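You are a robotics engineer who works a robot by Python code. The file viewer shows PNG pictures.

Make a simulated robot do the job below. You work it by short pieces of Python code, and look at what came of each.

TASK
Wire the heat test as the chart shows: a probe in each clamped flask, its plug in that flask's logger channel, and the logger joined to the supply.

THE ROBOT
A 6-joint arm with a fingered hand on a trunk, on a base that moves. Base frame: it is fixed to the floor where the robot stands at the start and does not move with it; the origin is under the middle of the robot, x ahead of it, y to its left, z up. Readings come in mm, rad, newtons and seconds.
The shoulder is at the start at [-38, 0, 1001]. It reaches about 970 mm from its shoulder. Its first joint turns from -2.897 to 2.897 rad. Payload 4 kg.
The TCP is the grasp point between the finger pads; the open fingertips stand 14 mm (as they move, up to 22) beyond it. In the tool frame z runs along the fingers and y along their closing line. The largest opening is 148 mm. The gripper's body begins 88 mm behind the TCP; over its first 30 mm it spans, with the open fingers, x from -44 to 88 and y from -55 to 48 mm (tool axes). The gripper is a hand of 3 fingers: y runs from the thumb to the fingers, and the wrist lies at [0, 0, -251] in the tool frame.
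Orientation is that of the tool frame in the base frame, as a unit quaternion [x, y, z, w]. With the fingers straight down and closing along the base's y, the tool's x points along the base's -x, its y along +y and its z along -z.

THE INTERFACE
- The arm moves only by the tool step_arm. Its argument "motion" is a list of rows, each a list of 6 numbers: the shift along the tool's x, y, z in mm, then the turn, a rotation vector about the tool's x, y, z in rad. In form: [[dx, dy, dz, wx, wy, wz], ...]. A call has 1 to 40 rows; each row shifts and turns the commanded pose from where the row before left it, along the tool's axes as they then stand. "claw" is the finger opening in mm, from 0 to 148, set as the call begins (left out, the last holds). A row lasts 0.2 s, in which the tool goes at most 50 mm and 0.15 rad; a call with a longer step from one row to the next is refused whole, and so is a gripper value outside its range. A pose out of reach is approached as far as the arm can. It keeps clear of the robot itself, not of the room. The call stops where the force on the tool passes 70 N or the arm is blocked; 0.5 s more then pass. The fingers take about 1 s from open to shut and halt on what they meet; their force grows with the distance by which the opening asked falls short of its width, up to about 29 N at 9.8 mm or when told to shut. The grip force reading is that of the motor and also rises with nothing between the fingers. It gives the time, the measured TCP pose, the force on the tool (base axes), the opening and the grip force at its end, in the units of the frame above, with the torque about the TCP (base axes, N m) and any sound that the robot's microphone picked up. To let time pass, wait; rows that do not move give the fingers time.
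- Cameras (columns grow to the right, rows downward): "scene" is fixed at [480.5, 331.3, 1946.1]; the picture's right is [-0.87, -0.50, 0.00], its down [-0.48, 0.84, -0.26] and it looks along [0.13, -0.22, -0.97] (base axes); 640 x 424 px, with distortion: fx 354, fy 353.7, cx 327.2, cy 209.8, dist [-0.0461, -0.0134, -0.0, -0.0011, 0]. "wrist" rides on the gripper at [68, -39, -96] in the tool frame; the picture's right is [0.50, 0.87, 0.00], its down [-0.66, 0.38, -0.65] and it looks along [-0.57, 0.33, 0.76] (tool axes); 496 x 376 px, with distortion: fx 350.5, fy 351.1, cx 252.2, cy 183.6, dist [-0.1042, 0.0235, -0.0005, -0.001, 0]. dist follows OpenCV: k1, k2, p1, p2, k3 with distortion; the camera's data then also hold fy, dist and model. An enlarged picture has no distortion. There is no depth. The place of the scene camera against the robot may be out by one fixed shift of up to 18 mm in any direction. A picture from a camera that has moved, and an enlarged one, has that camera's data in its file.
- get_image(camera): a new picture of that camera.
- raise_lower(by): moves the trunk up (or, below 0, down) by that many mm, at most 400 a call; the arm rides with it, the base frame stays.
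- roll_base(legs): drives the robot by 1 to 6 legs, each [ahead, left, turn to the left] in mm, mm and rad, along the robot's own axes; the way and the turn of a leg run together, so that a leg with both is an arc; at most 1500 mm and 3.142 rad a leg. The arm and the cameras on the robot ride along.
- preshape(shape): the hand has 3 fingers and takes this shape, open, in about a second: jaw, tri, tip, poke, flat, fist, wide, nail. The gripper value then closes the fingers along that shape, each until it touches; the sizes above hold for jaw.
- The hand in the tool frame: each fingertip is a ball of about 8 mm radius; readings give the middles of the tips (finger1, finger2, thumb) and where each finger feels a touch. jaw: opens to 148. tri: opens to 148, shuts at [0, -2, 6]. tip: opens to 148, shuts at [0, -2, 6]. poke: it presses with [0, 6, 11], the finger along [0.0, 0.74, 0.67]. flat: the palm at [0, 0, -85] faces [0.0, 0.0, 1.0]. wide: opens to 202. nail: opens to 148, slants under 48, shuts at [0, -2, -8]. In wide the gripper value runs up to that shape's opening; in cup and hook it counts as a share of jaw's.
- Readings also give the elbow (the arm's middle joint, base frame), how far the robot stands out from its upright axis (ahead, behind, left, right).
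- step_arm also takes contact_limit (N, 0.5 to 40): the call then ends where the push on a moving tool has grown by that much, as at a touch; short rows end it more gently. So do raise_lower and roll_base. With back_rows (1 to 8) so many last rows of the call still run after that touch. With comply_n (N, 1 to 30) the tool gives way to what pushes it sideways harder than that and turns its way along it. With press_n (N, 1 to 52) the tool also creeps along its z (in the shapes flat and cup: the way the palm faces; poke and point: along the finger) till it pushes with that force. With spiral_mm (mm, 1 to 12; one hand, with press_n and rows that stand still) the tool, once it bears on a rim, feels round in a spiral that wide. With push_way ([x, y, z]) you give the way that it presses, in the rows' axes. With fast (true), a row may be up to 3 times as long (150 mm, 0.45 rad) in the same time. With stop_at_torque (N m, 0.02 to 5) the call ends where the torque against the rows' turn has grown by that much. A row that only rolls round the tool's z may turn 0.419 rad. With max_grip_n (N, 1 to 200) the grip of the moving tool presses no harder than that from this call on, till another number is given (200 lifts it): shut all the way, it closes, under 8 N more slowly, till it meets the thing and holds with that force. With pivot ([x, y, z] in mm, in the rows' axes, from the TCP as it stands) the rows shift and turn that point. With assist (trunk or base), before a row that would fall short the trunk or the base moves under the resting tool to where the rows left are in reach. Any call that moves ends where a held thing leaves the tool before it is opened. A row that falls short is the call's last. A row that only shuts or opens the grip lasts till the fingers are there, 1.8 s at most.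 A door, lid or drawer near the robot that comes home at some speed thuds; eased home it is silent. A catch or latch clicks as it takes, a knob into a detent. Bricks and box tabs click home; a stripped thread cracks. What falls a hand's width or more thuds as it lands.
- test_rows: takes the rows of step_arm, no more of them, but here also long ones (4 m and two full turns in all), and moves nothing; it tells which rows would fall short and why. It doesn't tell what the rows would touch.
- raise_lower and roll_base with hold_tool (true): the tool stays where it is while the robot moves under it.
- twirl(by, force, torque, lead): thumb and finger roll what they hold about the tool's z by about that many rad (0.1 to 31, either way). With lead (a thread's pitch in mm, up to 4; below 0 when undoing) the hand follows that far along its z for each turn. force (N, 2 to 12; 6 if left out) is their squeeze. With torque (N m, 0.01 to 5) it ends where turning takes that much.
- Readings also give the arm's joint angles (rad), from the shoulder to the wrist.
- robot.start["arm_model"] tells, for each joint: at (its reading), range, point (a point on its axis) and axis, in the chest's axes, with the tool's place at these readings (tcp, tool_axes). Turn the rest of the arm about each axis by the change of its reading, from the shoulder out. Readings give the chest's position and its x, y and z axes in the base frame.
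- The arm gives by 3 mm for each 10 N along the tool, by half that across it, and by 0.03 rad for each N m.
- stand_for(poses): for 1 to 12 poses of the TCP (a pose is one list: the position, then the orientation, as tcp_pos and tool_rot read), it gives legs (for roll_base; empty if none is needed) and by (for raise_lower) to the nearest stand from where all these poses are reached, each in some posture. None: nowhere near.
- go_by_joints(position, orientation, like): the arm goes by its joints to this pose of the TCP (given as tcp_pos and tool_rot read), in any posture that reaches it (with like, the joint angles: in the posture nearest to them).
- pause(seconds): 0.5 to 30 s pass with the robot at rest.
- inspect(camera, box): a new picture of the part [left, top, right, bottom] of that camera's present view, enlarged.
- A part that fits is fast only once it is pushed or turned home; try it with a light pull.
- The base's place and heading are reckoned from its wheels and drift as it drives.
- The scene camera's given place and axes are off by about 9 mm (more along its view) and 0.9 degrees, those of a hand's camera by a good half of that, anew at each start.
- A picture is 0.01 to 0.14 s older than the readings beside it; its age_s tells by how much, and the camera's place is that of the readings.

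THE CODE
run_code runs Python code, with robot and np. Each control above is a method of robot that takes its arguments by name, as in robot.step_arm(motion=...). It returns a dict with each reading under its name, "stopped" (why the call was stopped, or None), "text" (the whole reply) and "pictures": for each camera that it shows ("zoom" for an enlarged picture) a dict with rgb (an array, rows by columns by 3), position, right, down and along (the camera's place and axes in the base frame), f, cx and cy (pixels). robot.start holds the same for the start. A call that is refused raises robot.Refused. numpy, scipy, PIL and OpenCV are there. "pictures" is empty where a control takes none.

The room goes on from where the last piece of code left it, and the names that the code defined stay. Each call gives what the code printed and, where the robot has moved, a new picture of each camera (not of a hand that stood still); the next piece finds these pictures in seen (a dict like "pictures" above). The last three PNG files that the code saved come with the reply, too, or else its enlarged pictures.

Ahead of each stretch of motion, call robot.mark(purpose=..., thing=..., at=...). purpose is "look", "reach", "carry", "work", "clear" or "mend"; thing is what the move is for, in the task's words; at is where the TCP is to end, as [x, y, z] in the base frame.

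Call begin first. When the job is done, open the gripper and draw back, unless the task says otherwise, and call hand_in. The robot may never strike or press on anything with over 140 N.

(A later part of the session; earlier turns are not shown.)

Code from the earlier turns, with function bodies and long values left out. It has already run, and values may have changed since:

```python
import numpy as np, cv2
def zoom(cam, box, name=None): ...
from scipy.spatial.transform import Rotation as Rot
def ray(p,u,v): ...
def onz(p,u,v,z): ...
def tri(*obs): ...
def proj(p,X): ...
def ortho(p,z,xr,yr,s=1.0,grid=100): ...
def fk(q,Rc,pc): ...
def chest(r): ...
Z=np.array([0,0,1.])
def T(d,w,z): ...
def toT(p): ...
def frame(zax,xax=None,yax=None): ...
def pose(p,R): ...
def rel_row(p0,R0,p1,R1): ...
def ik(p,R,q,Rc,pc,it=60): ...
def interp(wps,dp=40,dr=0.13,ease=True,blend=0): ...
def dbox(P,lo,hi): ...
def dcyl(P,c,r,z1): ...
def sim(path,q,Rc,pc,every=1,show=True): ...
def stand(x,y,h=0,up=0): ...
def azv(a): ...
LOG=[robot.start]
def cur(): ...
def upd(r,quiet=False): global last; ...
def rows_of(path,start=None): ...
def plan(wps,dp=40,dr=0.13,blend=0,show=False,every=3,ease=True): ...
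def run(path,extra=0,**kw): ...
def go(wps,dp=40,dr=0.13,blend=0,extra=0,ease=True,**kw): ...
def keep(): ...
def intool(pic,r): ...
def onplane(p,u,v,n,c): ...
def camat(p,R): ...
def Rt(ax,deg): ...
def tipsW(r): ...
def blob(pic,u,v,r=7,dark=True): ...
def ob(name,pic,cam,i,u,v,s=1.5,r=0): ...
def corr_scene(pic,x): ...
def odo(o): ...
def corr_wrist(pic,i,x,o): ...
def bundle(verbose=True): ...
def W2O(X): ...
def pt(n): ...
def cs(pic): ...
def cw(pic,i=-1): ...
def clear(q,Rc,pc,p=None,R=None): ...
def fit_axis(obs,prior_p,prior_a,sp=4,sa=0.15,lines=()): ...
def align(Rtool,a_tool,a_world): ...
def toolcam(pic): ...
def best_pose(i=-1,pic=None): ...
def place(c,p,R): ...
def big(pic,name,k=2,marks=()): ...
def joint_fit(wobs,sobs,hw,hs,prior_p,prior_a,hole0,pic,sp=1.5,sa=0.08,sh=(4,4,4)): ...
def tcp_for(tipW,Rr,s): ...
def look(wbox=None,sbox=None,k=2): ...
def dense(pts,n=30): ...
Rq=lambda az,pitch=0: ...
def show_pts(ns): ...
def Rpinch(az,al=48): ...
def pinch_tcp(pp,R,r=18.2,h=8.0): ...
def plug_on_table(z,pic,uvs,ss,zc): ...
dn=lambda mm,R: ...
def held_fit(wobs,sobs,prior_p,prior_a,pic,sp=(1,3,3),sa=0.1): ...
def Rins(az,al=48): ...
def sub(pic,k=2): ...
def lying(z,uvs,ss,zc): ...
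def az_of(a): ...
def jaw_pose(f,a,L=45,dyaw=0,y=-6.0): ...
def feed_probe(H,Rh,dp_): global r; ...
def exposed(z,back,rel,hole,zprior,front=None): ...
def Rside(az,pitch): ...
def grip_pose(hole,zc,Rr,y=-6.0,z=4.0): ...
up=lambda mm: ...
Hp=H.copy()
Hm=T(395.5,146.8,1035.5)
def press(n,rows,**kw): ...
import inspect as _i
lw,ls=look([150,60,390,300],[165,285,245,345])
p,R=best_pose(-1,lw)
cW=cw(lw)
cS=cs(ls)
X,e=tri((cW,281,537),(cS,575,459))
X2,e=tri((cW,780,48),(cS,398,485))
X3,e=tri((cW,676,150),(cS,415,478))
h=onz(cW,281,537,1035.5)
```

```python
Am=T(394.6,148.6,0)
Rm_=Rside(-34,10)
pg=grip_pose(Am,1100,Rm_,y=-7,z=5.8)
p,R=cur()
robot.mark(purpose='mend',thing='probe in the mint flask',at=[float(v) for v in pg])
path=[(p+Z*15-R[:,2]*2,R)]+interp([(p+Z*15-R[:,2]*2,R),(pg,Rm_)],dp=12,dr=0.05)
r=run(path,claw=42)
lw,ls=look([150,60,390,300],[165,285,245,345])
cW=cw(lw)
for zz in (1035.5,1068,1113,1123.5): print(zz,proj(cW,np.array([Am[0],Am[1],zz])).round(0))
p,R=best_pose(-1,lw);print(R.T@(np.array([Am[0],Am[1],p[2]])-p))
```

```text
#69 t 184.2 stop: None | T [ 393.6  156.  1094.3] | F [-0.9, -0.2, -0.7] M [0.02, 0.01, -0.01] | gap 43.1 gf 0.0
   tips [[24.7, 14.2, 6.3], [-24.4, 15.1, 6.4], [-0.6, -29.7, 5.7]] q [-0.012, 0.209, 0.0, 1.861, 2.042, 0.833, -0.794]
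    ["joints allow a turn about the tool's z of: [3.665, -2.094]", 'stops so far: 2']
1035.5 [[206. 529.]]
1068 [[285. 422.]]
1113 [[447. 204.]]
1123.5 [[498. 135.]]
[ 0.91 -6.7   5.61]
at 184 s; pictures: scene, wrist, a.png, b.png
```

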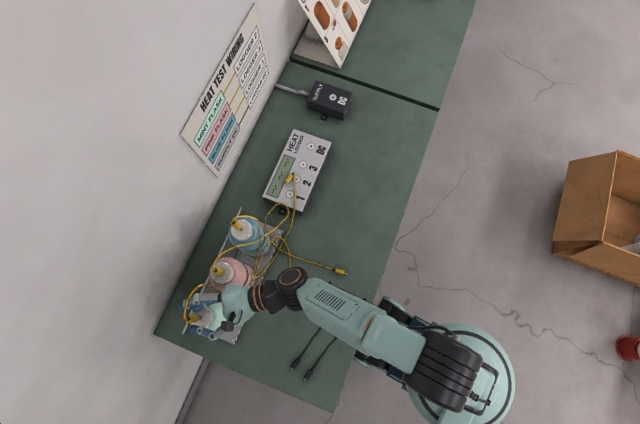

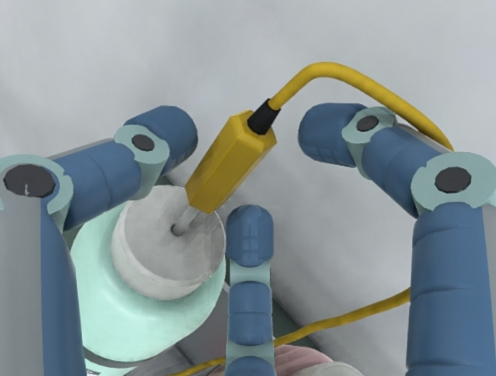

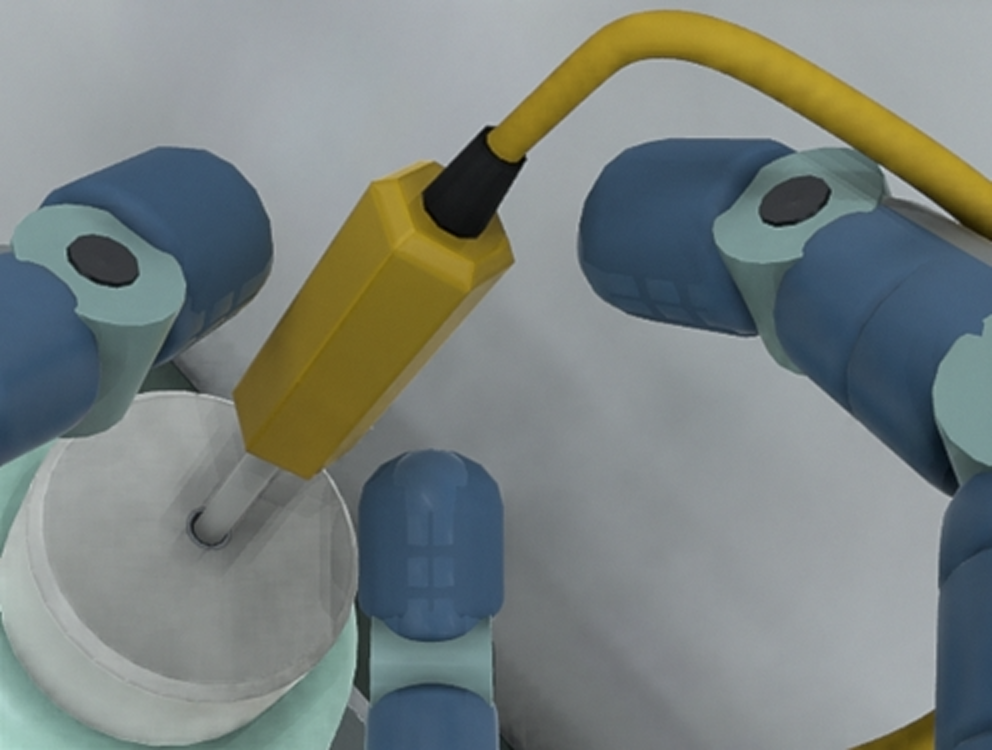

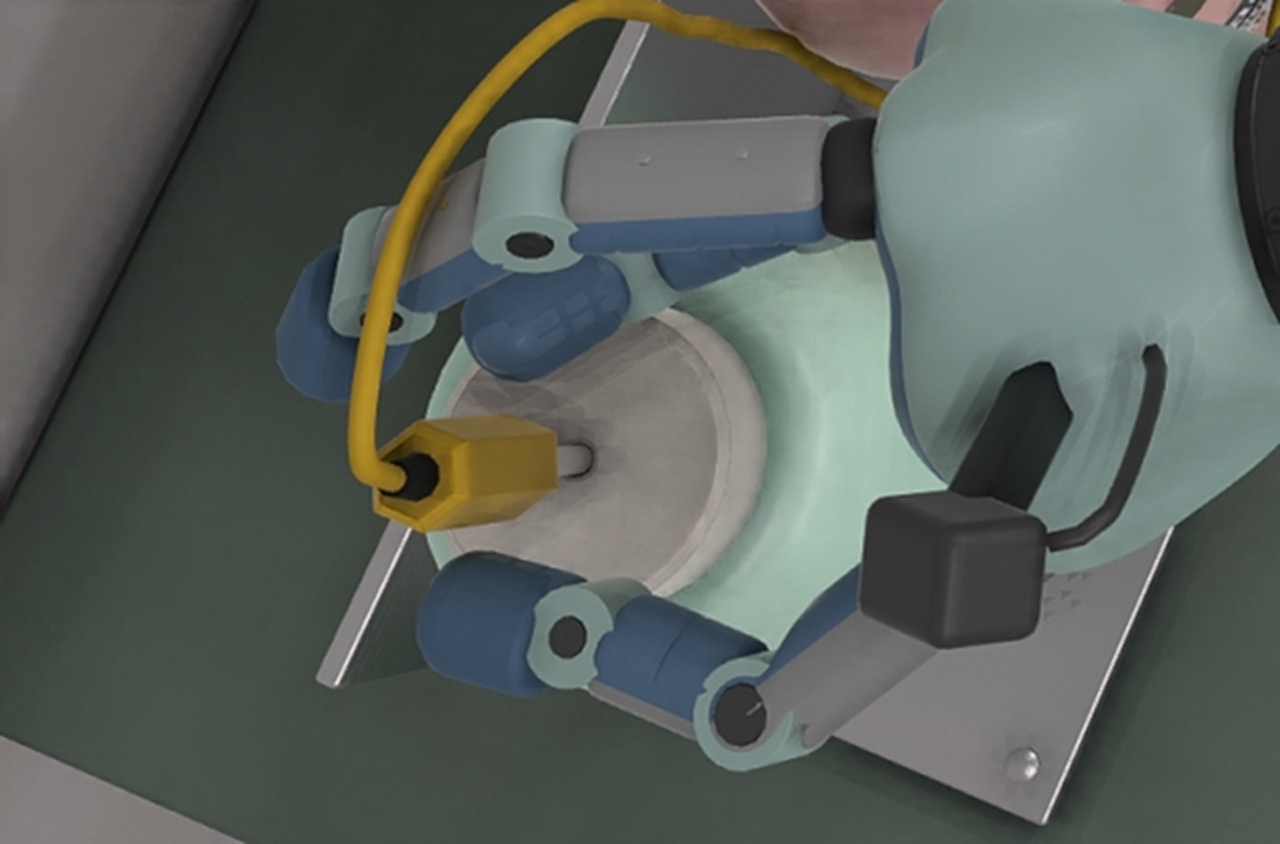

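```python
p,R=cur()
robot.mark(purpose='reach',thing='probe in the mint flask',at=[float(v) for v in p+Z*5.5])
r=run([(p+Z*5.5+R@np.array([0,0.8,-0.8]),R)])
r=upd(robot.step_arm(motion=[[0]*6]*2,claw=0,max_grip_n=25))
print(r.get('touch'),cur()[1].T@np.array(r['force']))
lw,=look([150,60,390,300])
```

```text
#70 t 185.0 stop: None | T [ 393.7  156.9 1099.5] | F [0.1, 0.5, -1.3] M [-0.03, 0.04, 0.01] | gap 43.2 gf 0.1
   tips [[24.7, 14.2, 6.3], [-24.4, 15.1, 6.4], [-0.6, -29.7, 5.7]] q [-0.01, 0.202, 0.0, 1.854, 2.03, 0.827, -0.775]
    ["joints allow a turn about the tool's z of: [3.665, -2.094]", 'stops so far: 2']
#71 t 186.9 stop: None | T [ 393.8  157.1 1099.6] | F [0.6, -1.0, -0.7] M [0.0, -0.03, -0.01] | gap 19.7 gf 25.4
   tips [[7.5, 5.1, 4.5], [-8.9, 5.4, 4.8], [-0.1, -24.4, 6.6]] q [-0.01, 0.202, 0.0, 1.854, 2.03, 0.827, -0.775]
    ['mean force: [-0.1, 0.05, -0.22]', 'touch: [[7.2, -0.6, 3.2], [-8.9, -0.1, 5.8], [-1.1, -18.7, 6.9]]', "joints allow a turn about the tool's z of: [3.665, -2.094]", 'stops so far: 2']
[[7.2, -0.6, 3.2], [-8.9, -0.1, 5.8], [-1.1, -18.7, 6.9]] [-0.72  1.15 -0.11]
at 187 s; pictures: scene, wrist, a.png
```

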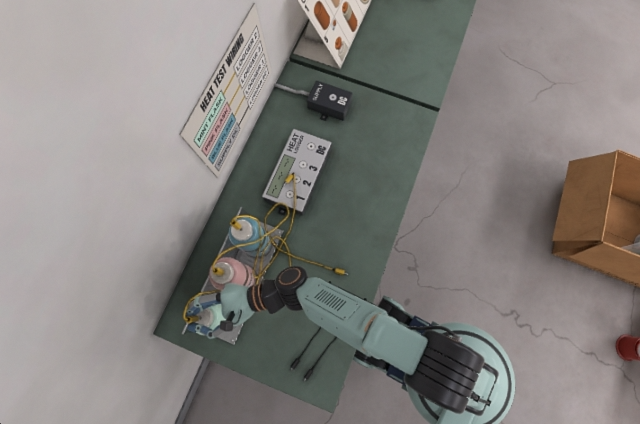

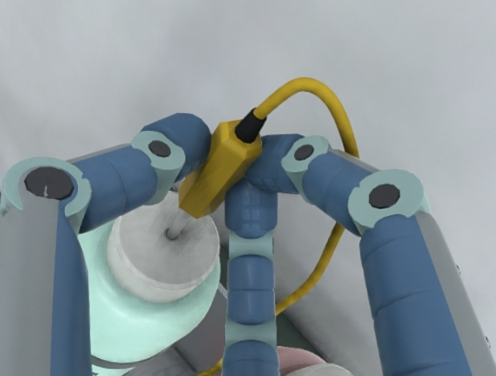

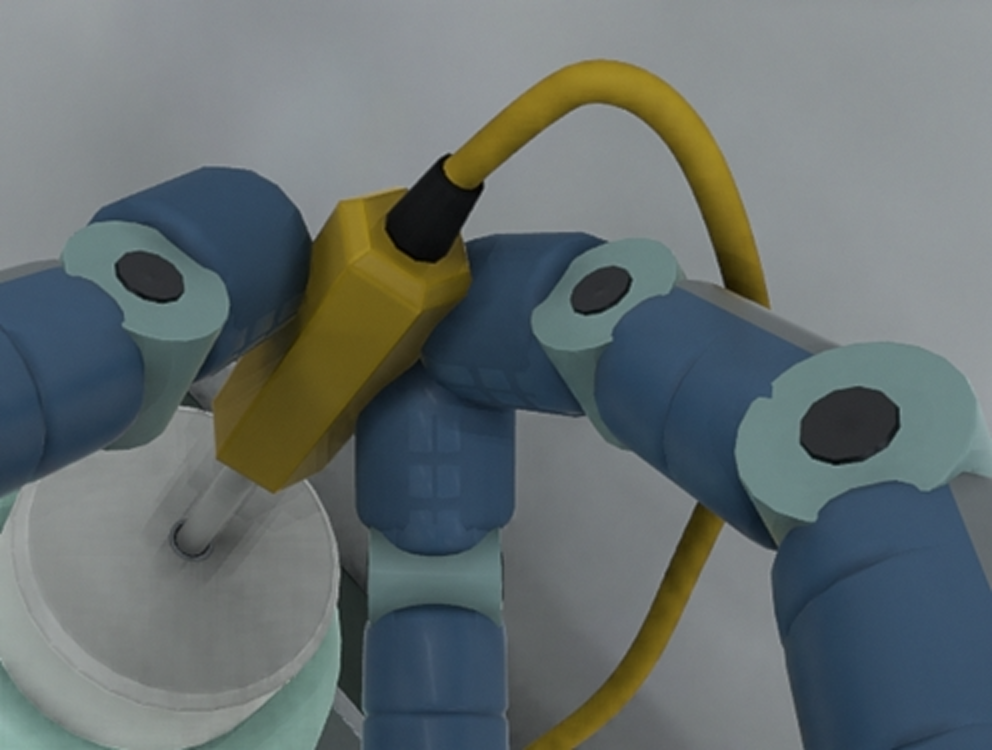

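```python
def press(n,rows,c=3,**kw):
    p,R=cur()
    if c: kw['comply_n']=c
    return upd(robot.step_arm(motion=[[0]*6]*rows,press_n=n,push_way=[float(v) for v in R.T@(-Z)],**kw))
p,R=cur()
robot.mark(purpose='work',thing='probe in the mint flask',at=[float(v) for v in p-Z*32])
r=press(17,8)
print(r.get('touch'),cur()[1].T@np.array(r['force']))
lw,=look([150,60,390,300])
```

```text
#72 t 188.9 stop: None | T [ 393.6  158.  1086.5] | F [1.8, 1.0, 9.6] M [0.13, 0.04, -0.02] | gap 18.8 gf 25.0
   tips [[5.6, 3.1, 2.6], [-3.9, 4.1, 3.0], [-0.1, -22.2, 5.3]] q [-0.01, 0.223, 0.0, 1.862, 2.061, 0.845, -0.813]
    ['mean force: [2.46, 0.83, 10.16]', 'touch: [-, -, [0.2, -18.0, 6.2]]', "joints allow a turn about the tool's z of: [3.84, -2.094]", 'stops so far: 2']
[None, None, [0.2, -18.0, 6.2]] [9.81 0.33 0.39]
at 189 s; pictures: scene, wrist, a.png
```

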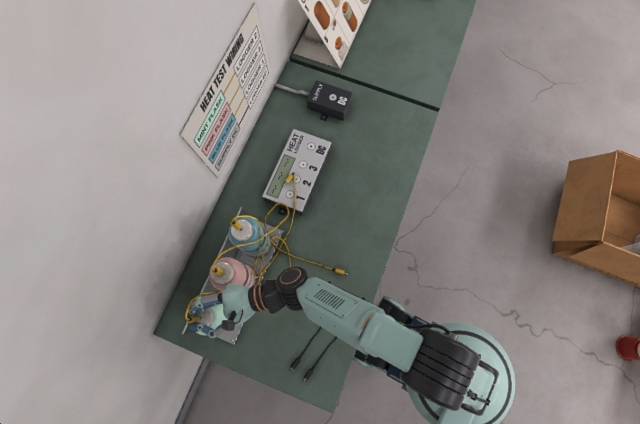

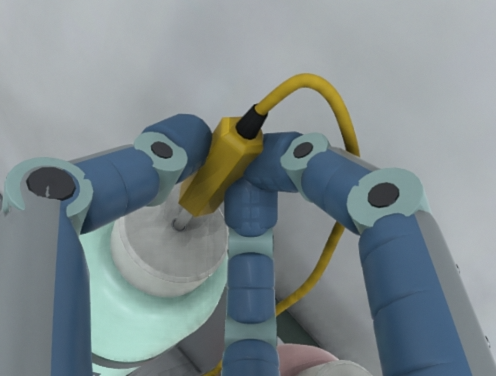

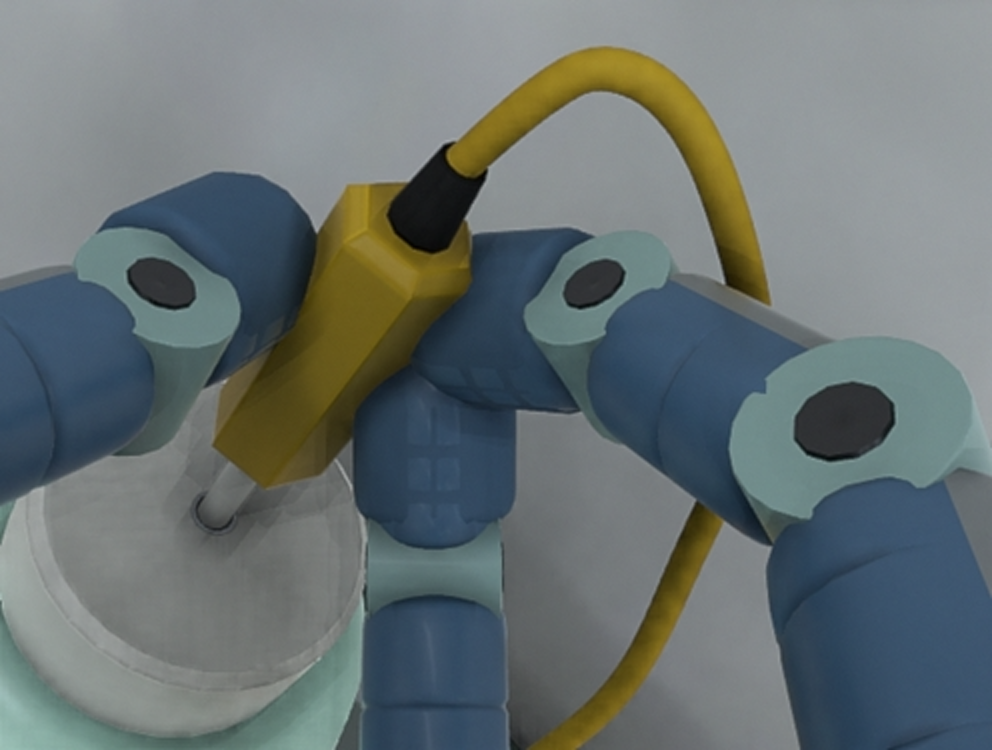

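```python
r=press(19,14)
print(r.get('touch'),cur()[1].T@np.array(r['force']))
lw,=look([150,60,390,300])
```

```text
#73 t 192.0 stop: None | T [ 395.4  157.  1064.2] | F [2.5, 0.3, 13.4] M [0.19, 0.06, -0.05] | gap 18.8 gf 25.4
   tips [[5.6, 3.1, 2.6], [-3.9, 4.1, 3.0], [-0.1, -22.2, 5.3]] q [-0.01, 0.264, 0.0, 1.883, 2.107, 0.876, -0.883]
    ['mean force: [2.36, 0.94, 10.22]', 'touch: [-, -, [-0.3, -17.4, 5.9]]', "joints allow a turn about the tool's z of: [3.84, -2.094]", 'heard: snap', 'stops so far: 2']
[None, None, [-0.3, -17.4, 5.9]] [13.57  1.27 -0.16]
at 192 s; pictures: scene, wrist, a.png
```

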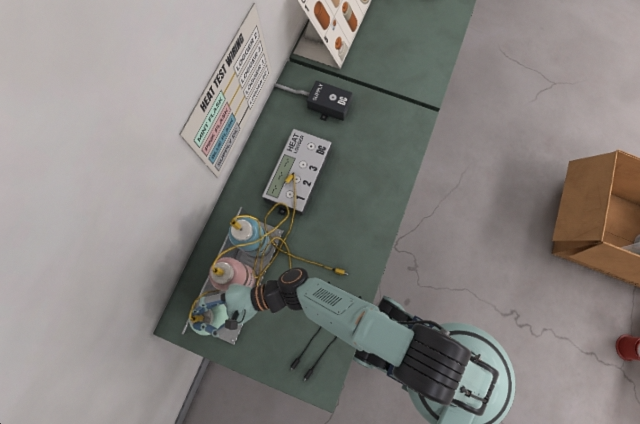

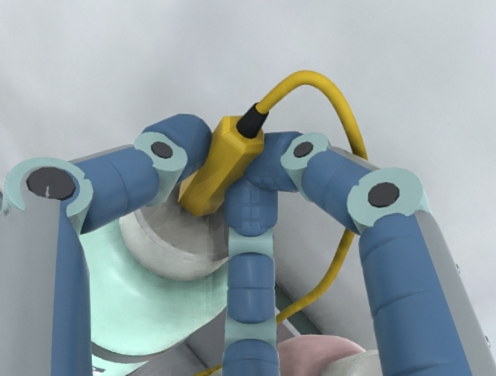

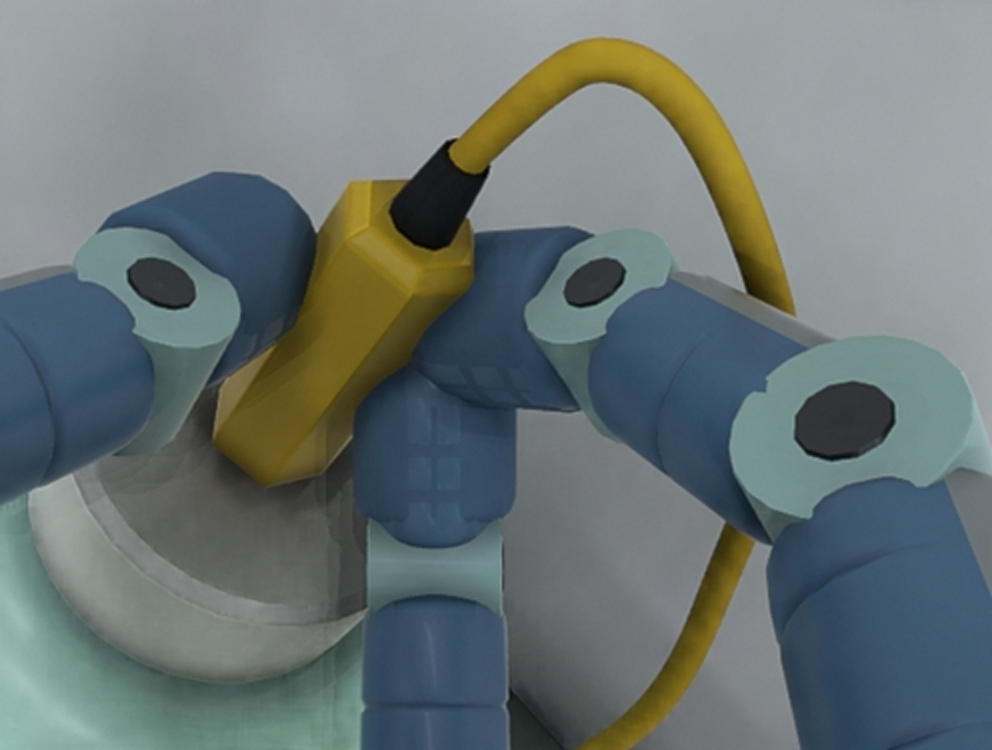

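```python
ls,=look(None,[200,195,300,290]);import shutil;shutil.copy('b.png','c.png')
ls2,=look(None,[215,205,265,245])
```

```text
at 192 s; pictures: c.png, b.png
```

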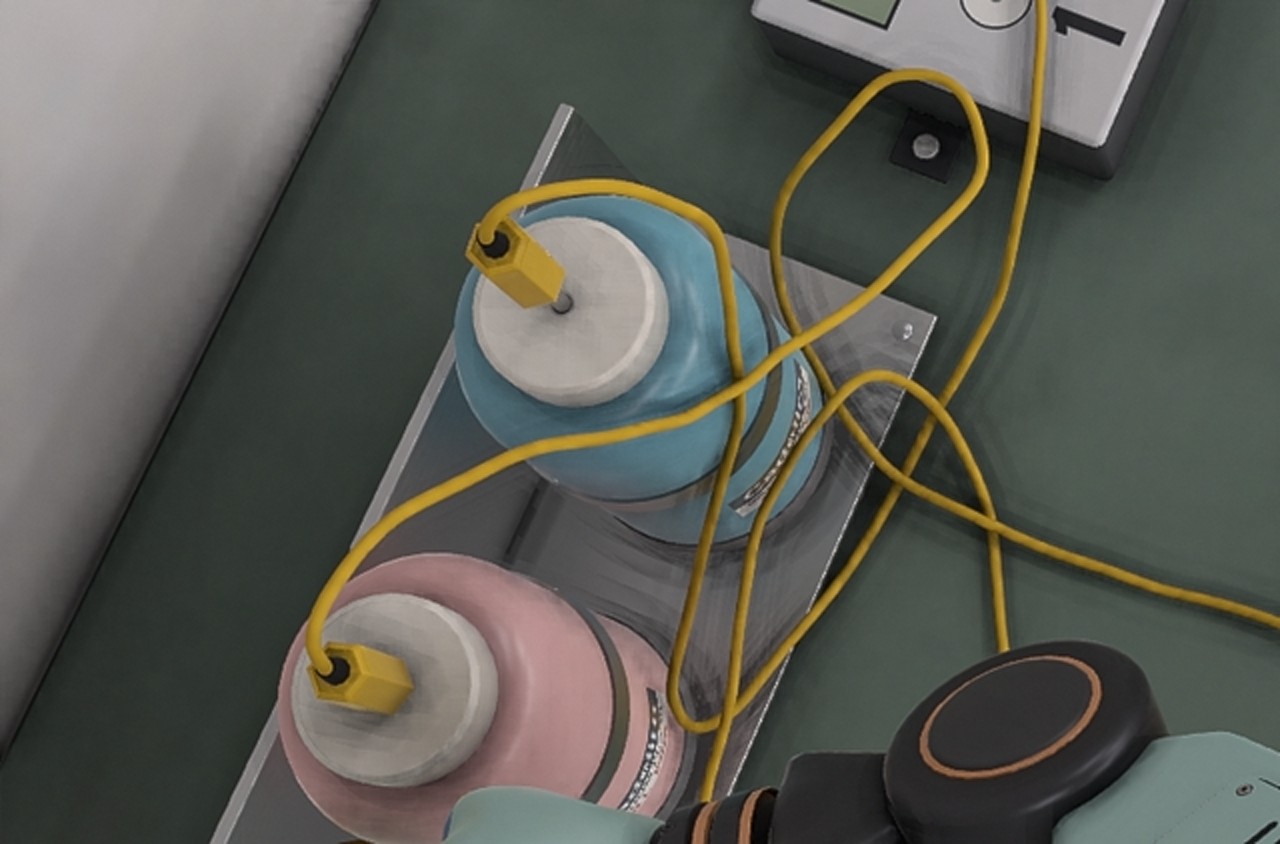

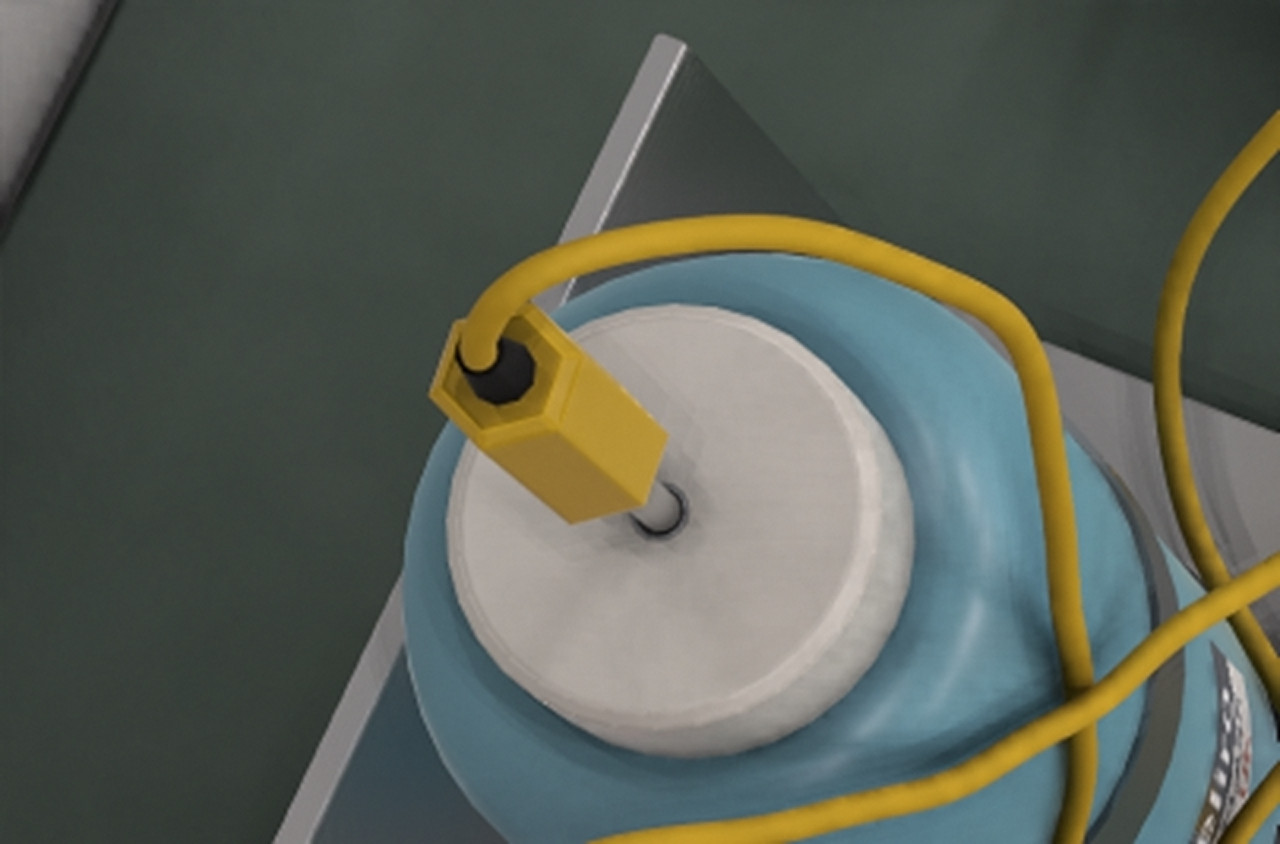

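```python
cS=cs(ls2)
Hb=onz(cS,658,510,1035.5);print(toT(Hb))
for zz in (1065,1070,1105,1110,1115,1120,1125,1130): print(zz,proj(cS,np.array([Hb[0],Hb[1],zz])).round(0))
for zz in (1100,1060,1020): print('cord',toT(onz(cS,750,232,zz)).round(0),toT(onz(cS,1010,320,zz)).round(0))
Ab=Hb+T(-0.8,0,0)-T(0,0,0)
Rb_=Rside(-8,10)
pgb=grip_pose(Ab,1101,Rb_,y=-7,z=5.8)
p,R=cur()
p1=p+Z*14-azv(-34)*30
wps=[(p1,R),(T(318,215,1105),Rside(-28,10)),(T(318,385,1108),Rside(-10,10)),(pgb-Rb_[:,2]*35,Rb_),(pgb,Rb_)]
path=plan(wps,dp=35,blend=0.8,show=True,every=2)
```

```text
[ 390.41  388.71 1035.5 ]
1065 [[600. 461.]]
1070 [[589. 452.]]
1105 [[514. 387.]]
1110 [[503. 378.]]
1115 [[491. 368.]]
1120 [[480. 358.]]
1125 [[468. 348.]]
1130 [[456. 338.]]
cord [ 374.  416. 1100.] [ 342.  416. 1100.]
cord [ 386.  422. 1060.] [ 352.  422. 1060.]
cord [ 399.  427. 1020.] [ 363.  428. 1020.]
0 [ 383.  165. 1071.] [ 0.01  0.23  1.92  2.09  0.89 -0.87] (11, 'knuckle', 'mint')  
2 [ 334.  203. 1097.] [ 0.09  0.07  2.07  2.08  0.89 -0.86] (43, 'knuckle', 'pink')  
4 [ 318.  261. 1106.] [ 0.2   0.01  2.12  2.1   0.89 -0.85] (61, 'knuckle', 'pink')  
6 [ 318.  328. 1107.] [ 0.31  0.02  2.11  2.11  0.89 -0.84] (66, 'knuckle', 'blue')  
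8 [ 330.  387. 1108.] [ 0.38  0.07  2.04  2.14  0.86 -0.83] (58, 'knuckle', 'blue')  
10 [ 377.  398. 1103.] [ 0.33  0.17  1.91  2.19  0.78 -0.83] (29, 'knuckle', 'blue')  
11 [ 385.  396. 1102.] [ 0.32  0.19  1.88  2.19  0.77 -0.83] (23, 'knuckle', 'blue')  
rows 12 worst (11, 'knuckle', 'mint', 0) max dq [0.06 0.08 0.08 0.03 0.05 0.01]
at 192 s; pictures: none, as the robot has not moved
```

```python
p,R=cur()
pgb=grip_pose(Ab,1099.5,Rb_,y=-7,z=5.8)
robot.mark(purpose='clear',thing='probe in the mint flask',at=[float(v) for v in p+Z*20-azv(-34)*30])
p0=p+Z*6
path=[(p0,R),(p+Z*13-azv(-34)*8,R),(p+Z*22-azv(-34)*26,R)]
r=run(path,claw=42)
robot.mark(purpose='reach',thing='probe in the blue flask',at=[float(v) for v in pgb])
wps=[(T(318,215,1105),Rside(-28,10)),(T(318,385,1106),Rside(-10,10)),(pgb-Rb_[:,2]*35,Rb_),(pgb,Rb_)]
r=go(wps,dp=35,blend=0.8)
lw,ls=look([150,60,390,300],[215,205,265,245])
cW=cw(lw)
for zz in (1035.5,1067,1112,1122.5): print(zz,proj(cW,np.array([Ab[0],Ab[1],zz])).round(0))
p,R=best_pose(-1,lw);print(R.T@(np.array([Ab[0],Ab[1],p[2]])-p))
```

```text
#74 t 193.1 stop: None | T [ 372.9  173.1 1080. ] | F [-0.3, 0.4, 0.5] M [-0.02, -0.03, 0.0] | gap 43.3 gf 0.0
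   tips [[28.3, 15.5, 5.7], [-24.1, 14.1, 5.8], [0.4, -29.8, 6.1]] q [0.031, 0.19, 0.0, 1.941, 2.053, 0.894, -0.843]
    ["joints allow a turn about the tool's z of: [3.84, -2.094]", 'stops so far: 2']
rows 12 worst (23, 'knuckle', 'blue', 11) max dq [0.05 0.07 0.08 0.02 0.04 0.01]
#75 t 196.1 stop: None | T [ 384.9  397.2 1100.8] | F [-0.7, 0.2, -0.1] M [-0.01, -0.02, 0.0] | gap 41.9 gf 0.1
   tips [[25.6, 14.6, 6.1], [-24.1, 14.1, 5.8], [0.4, -29.2, 6.0]] q [0.323, 0.19, 0.0, 1.885, 2.197, 0.784, -0.84]
    ["joints allow a turn about the tool's z of: [3.84, -2.094]", 'stops so far: 2']
1035.5 [[193. 552.]]
1067 [[269. 456.]]
1112 [[424. 258.]]
1122.5 [[472. 196.]]
[ 1.03 -7.19  5.87]
at 196 s; pictures: scene, wrist, a.png, b.png
```

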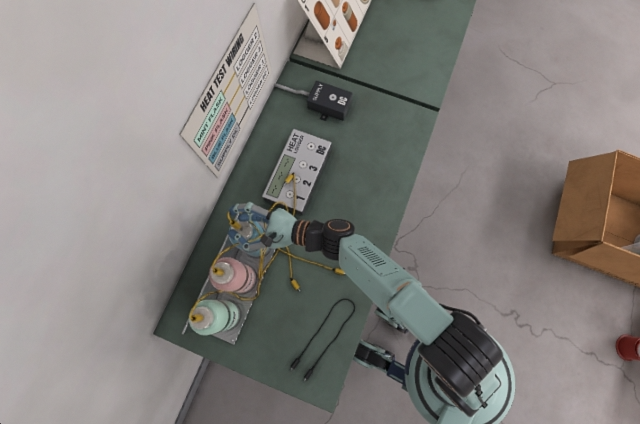

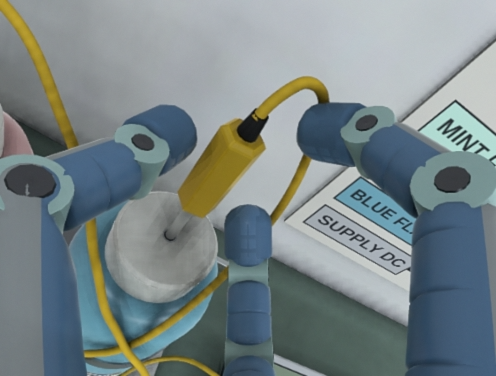

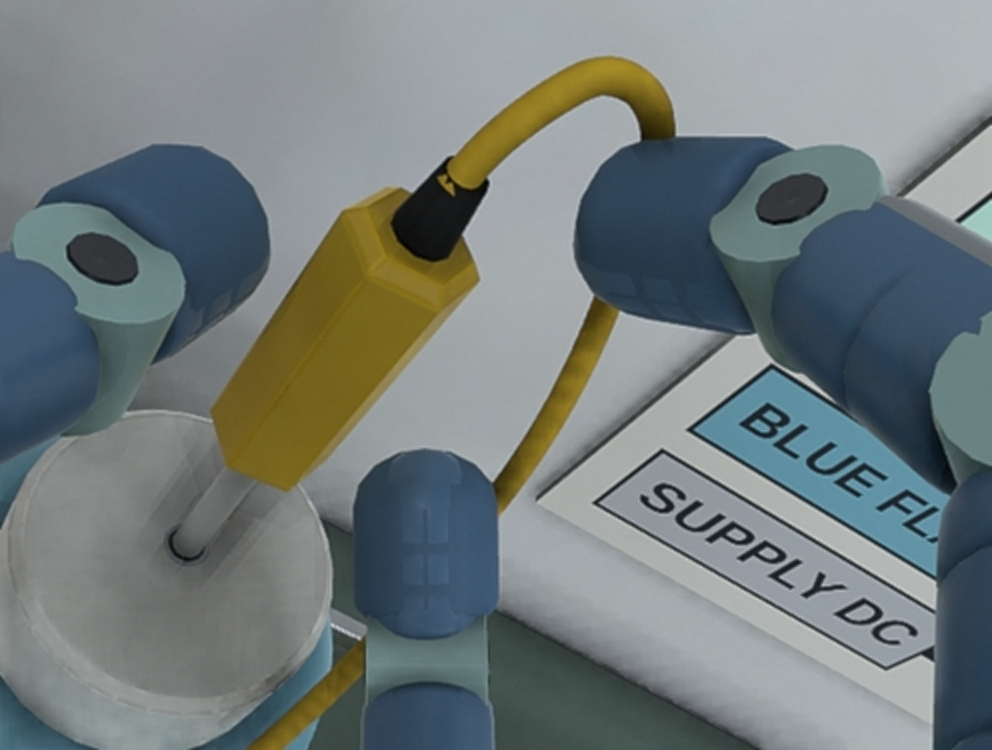

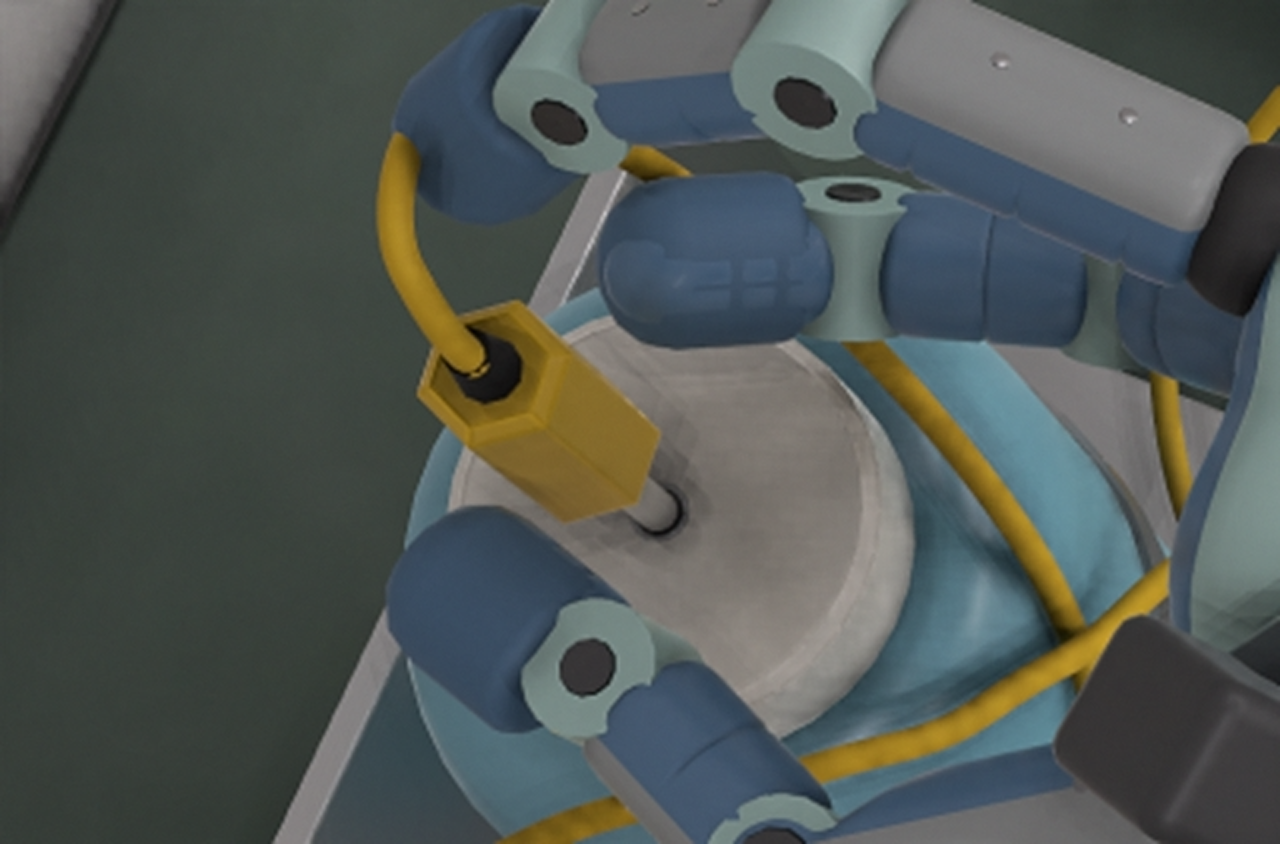

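```python
p,R=cur()
r=run([(p-Z*1+R@np.array([0,-1.2,1.1]),R)],extra=2,claw=0,max_grip_n=25)
print(r.get('touch'),cur()[1].T@np.array(r['force']),cur()[1].T@np.array(r['mean force']))
lw,=look([150,60,390,300])
```

```text
#76 t 197.2 stop: None | T [ 386.   394.2 1101. ] | F [-0.8, 0.3, -0.3] M [0.02, -0.01, 0.0] | gap 23.6 gf 0.1
   tips [[16.4, 9.3, 6.0], [-14.1, 9.2, 6.1], [-0.2, -23.9, 5.6]] q [0.319, 0.19, 0.0, 1.887, 2.203, 0.784, -0.845]
    ['mean force: [-0.84, -0.11, 0.06]', 'touch: [[15.1, 2.7, 4.1], -, [-0.2, -16.4, 7.5]]', "joints allow a turn about the tool's z of: [3.84, -2.094]", 'stops so far: 2']
[[15.1, 2.7, 4.1], None, [-0.2, -16.4, 7.5]] [-0.41 -0.52 -0.62] [-0.08 -0.13 -0.83]
at 197 s; pictures: scene, wrist, a.png
```

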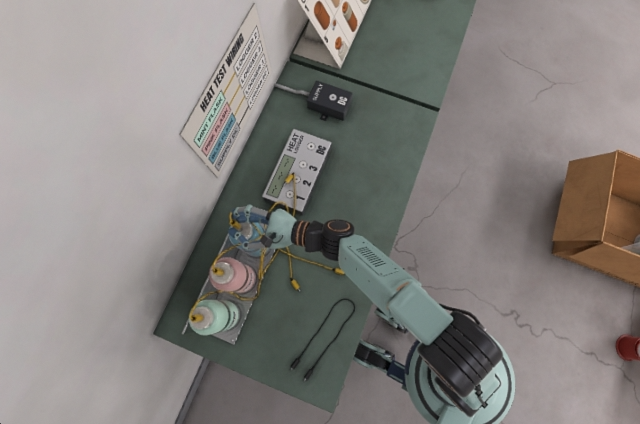

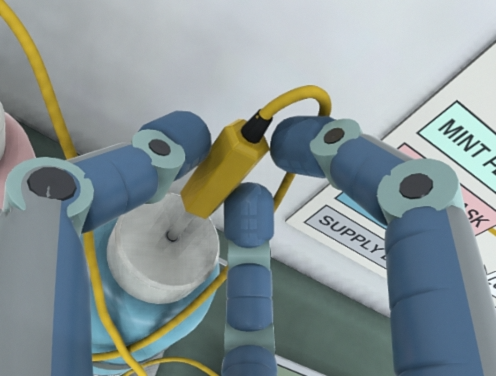

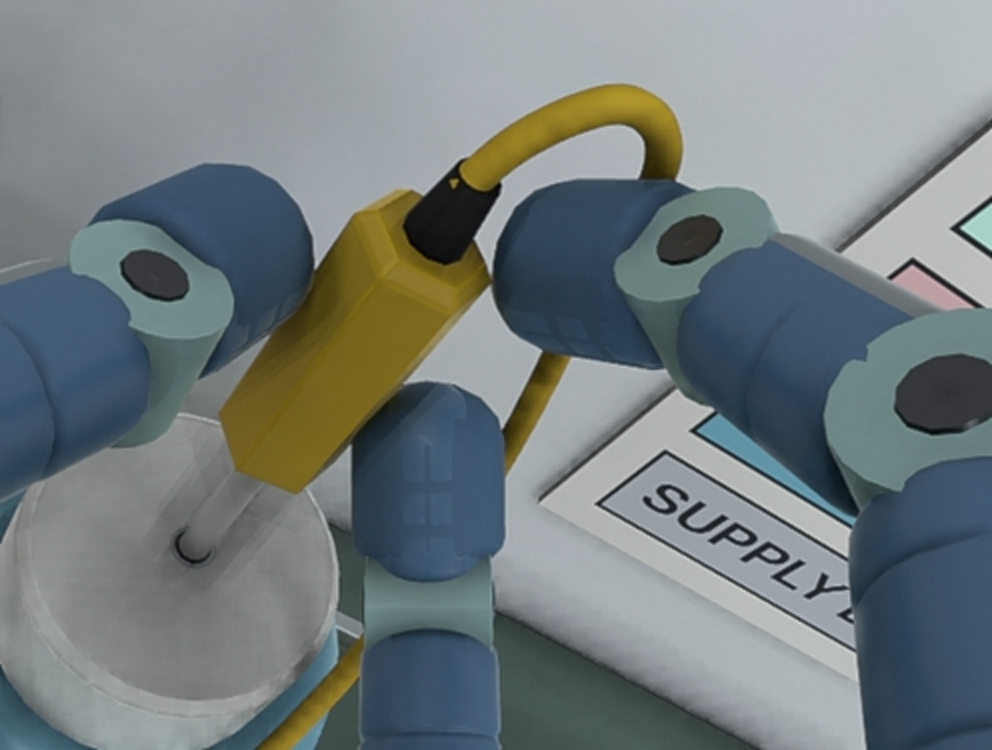

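```python
r=upd(robot.step_arm(motion=[[0]*6]*2,claw=0))
print(r.get('touch'),cur()[1].T@np.array(r['force']),cur()[1].T@np.array(r['mean force']))
lw,=look([150,60,390,300])
```

```text
#77 t 197.8 stop: None | T [ 386.2  393.8 1100.8] | F [-0.6, 0.7, -0.4] M [0.03, -0.02, 0.0] | gap 22.4 gf 25.5
   tips [[5.4, 6.9, 0.9], [-5.1, 6.1, 2.8], [-0.7, -20.4, 4.8]] q [0.319, 0.19, 0.0, 1.887, 2.203, 0.782, -0.845]
    ['mean force: [-0.16, 0.33, 0.14]', 'touch: [-, -, [0.0, -16.3, 5.6]]', "joints allow a turn about the tool's z of: [3.84, -2.094]", 'stops so far: 2']
[None, None, [0.0, -16.3, 5.6]] [-0.46 -0.84 -0.3 ] [ 0.13 -0.36 -0.08]
at 198 s; pictures: scene, wrist, a.png
```

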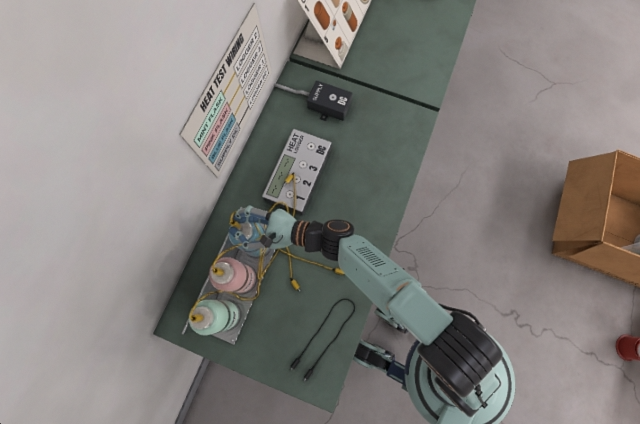

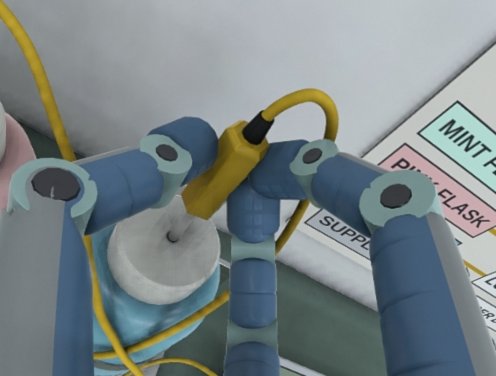

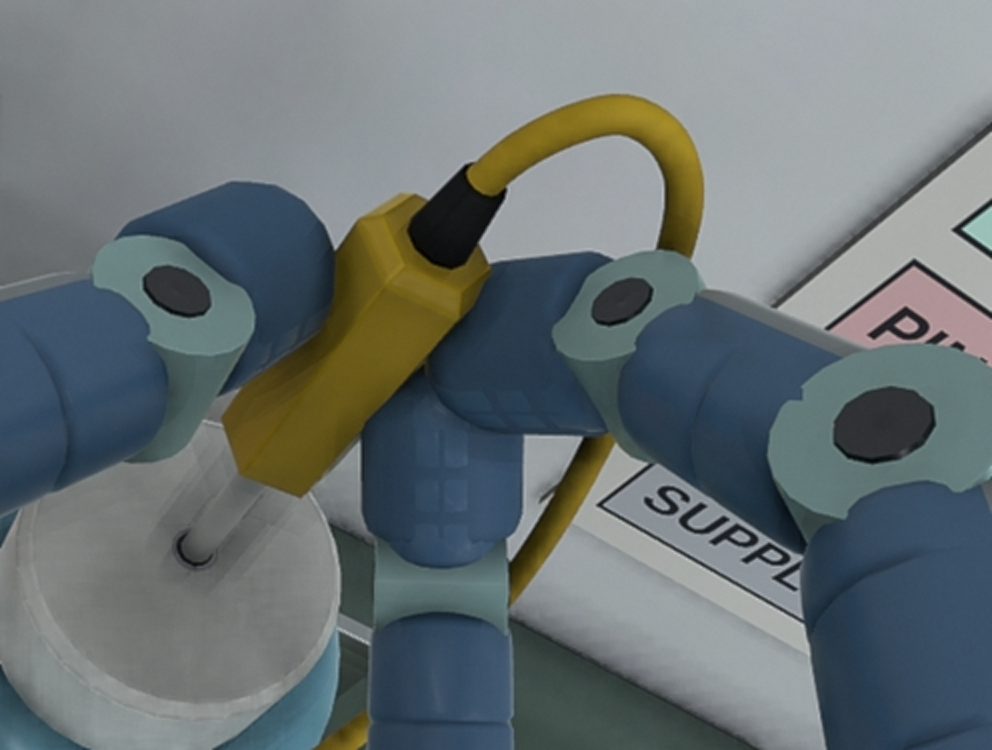

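```python
p,R=cur()
robot.mark(purpose='work',thing='probe in the blue flask',at=[float(v) for v in p-Z*35])
r=press(19,20)
print(r.get('touch'),cur()[1].T@np.array(r['force']))
lw,=look([150,60,390,300])
```

```text
#78 t 202.1 stop: None | T [ 381.1  394.6 1056.9] | F [-4.0, -3.0, 9.9] M [-0.09, 0.0, 0.01] | gap 19.7 gf 5.6
   tips [[10.3, 6.7, 4.0], [-2.9, 6.9, 1.7], [-0.1, -19.1, 4.9]] q [0.318, 0.258, 0.0, 1.939, 2.295, 0.86, -0.979]
    ['mean force: [-2.43, -0.24, 7.77]', 'touch: [[7.4, 4.2, 6.5], [-14.4, 8.3, -1.1], [-0.4, -14.8, 8.1]]', "joints allow a turn about the tool's z of: [4.014, -1.92]", 'stops so far: 2']
[[7.4, 4.2, 6.5], [-14.4, 8.3, -1.1], [-0.4, -14.8, 8.1]] [ 9.    1.8  -6.23]
at 202 s; pictures: scene, wrist, a.png
```

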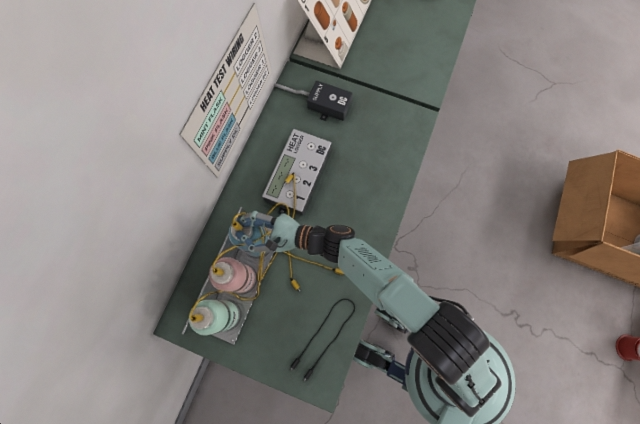

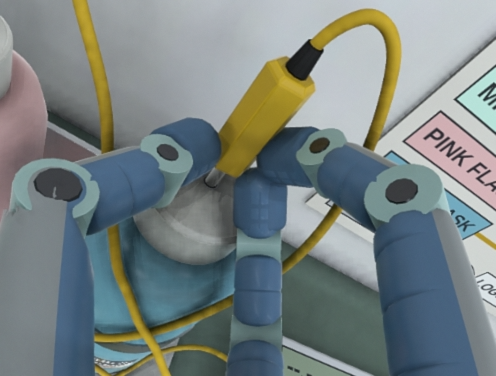

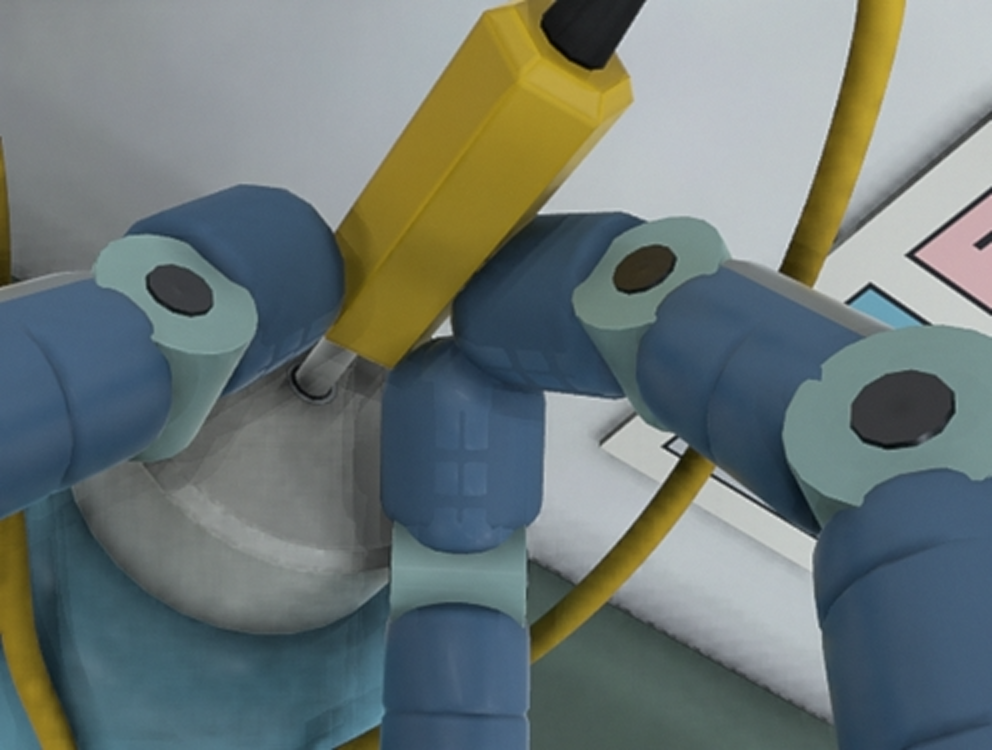

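```python
lw,ls=look([130,20,410,260],[215,205,265,245])
```

```text
at 202 s; pictures: a.png, b.png
```

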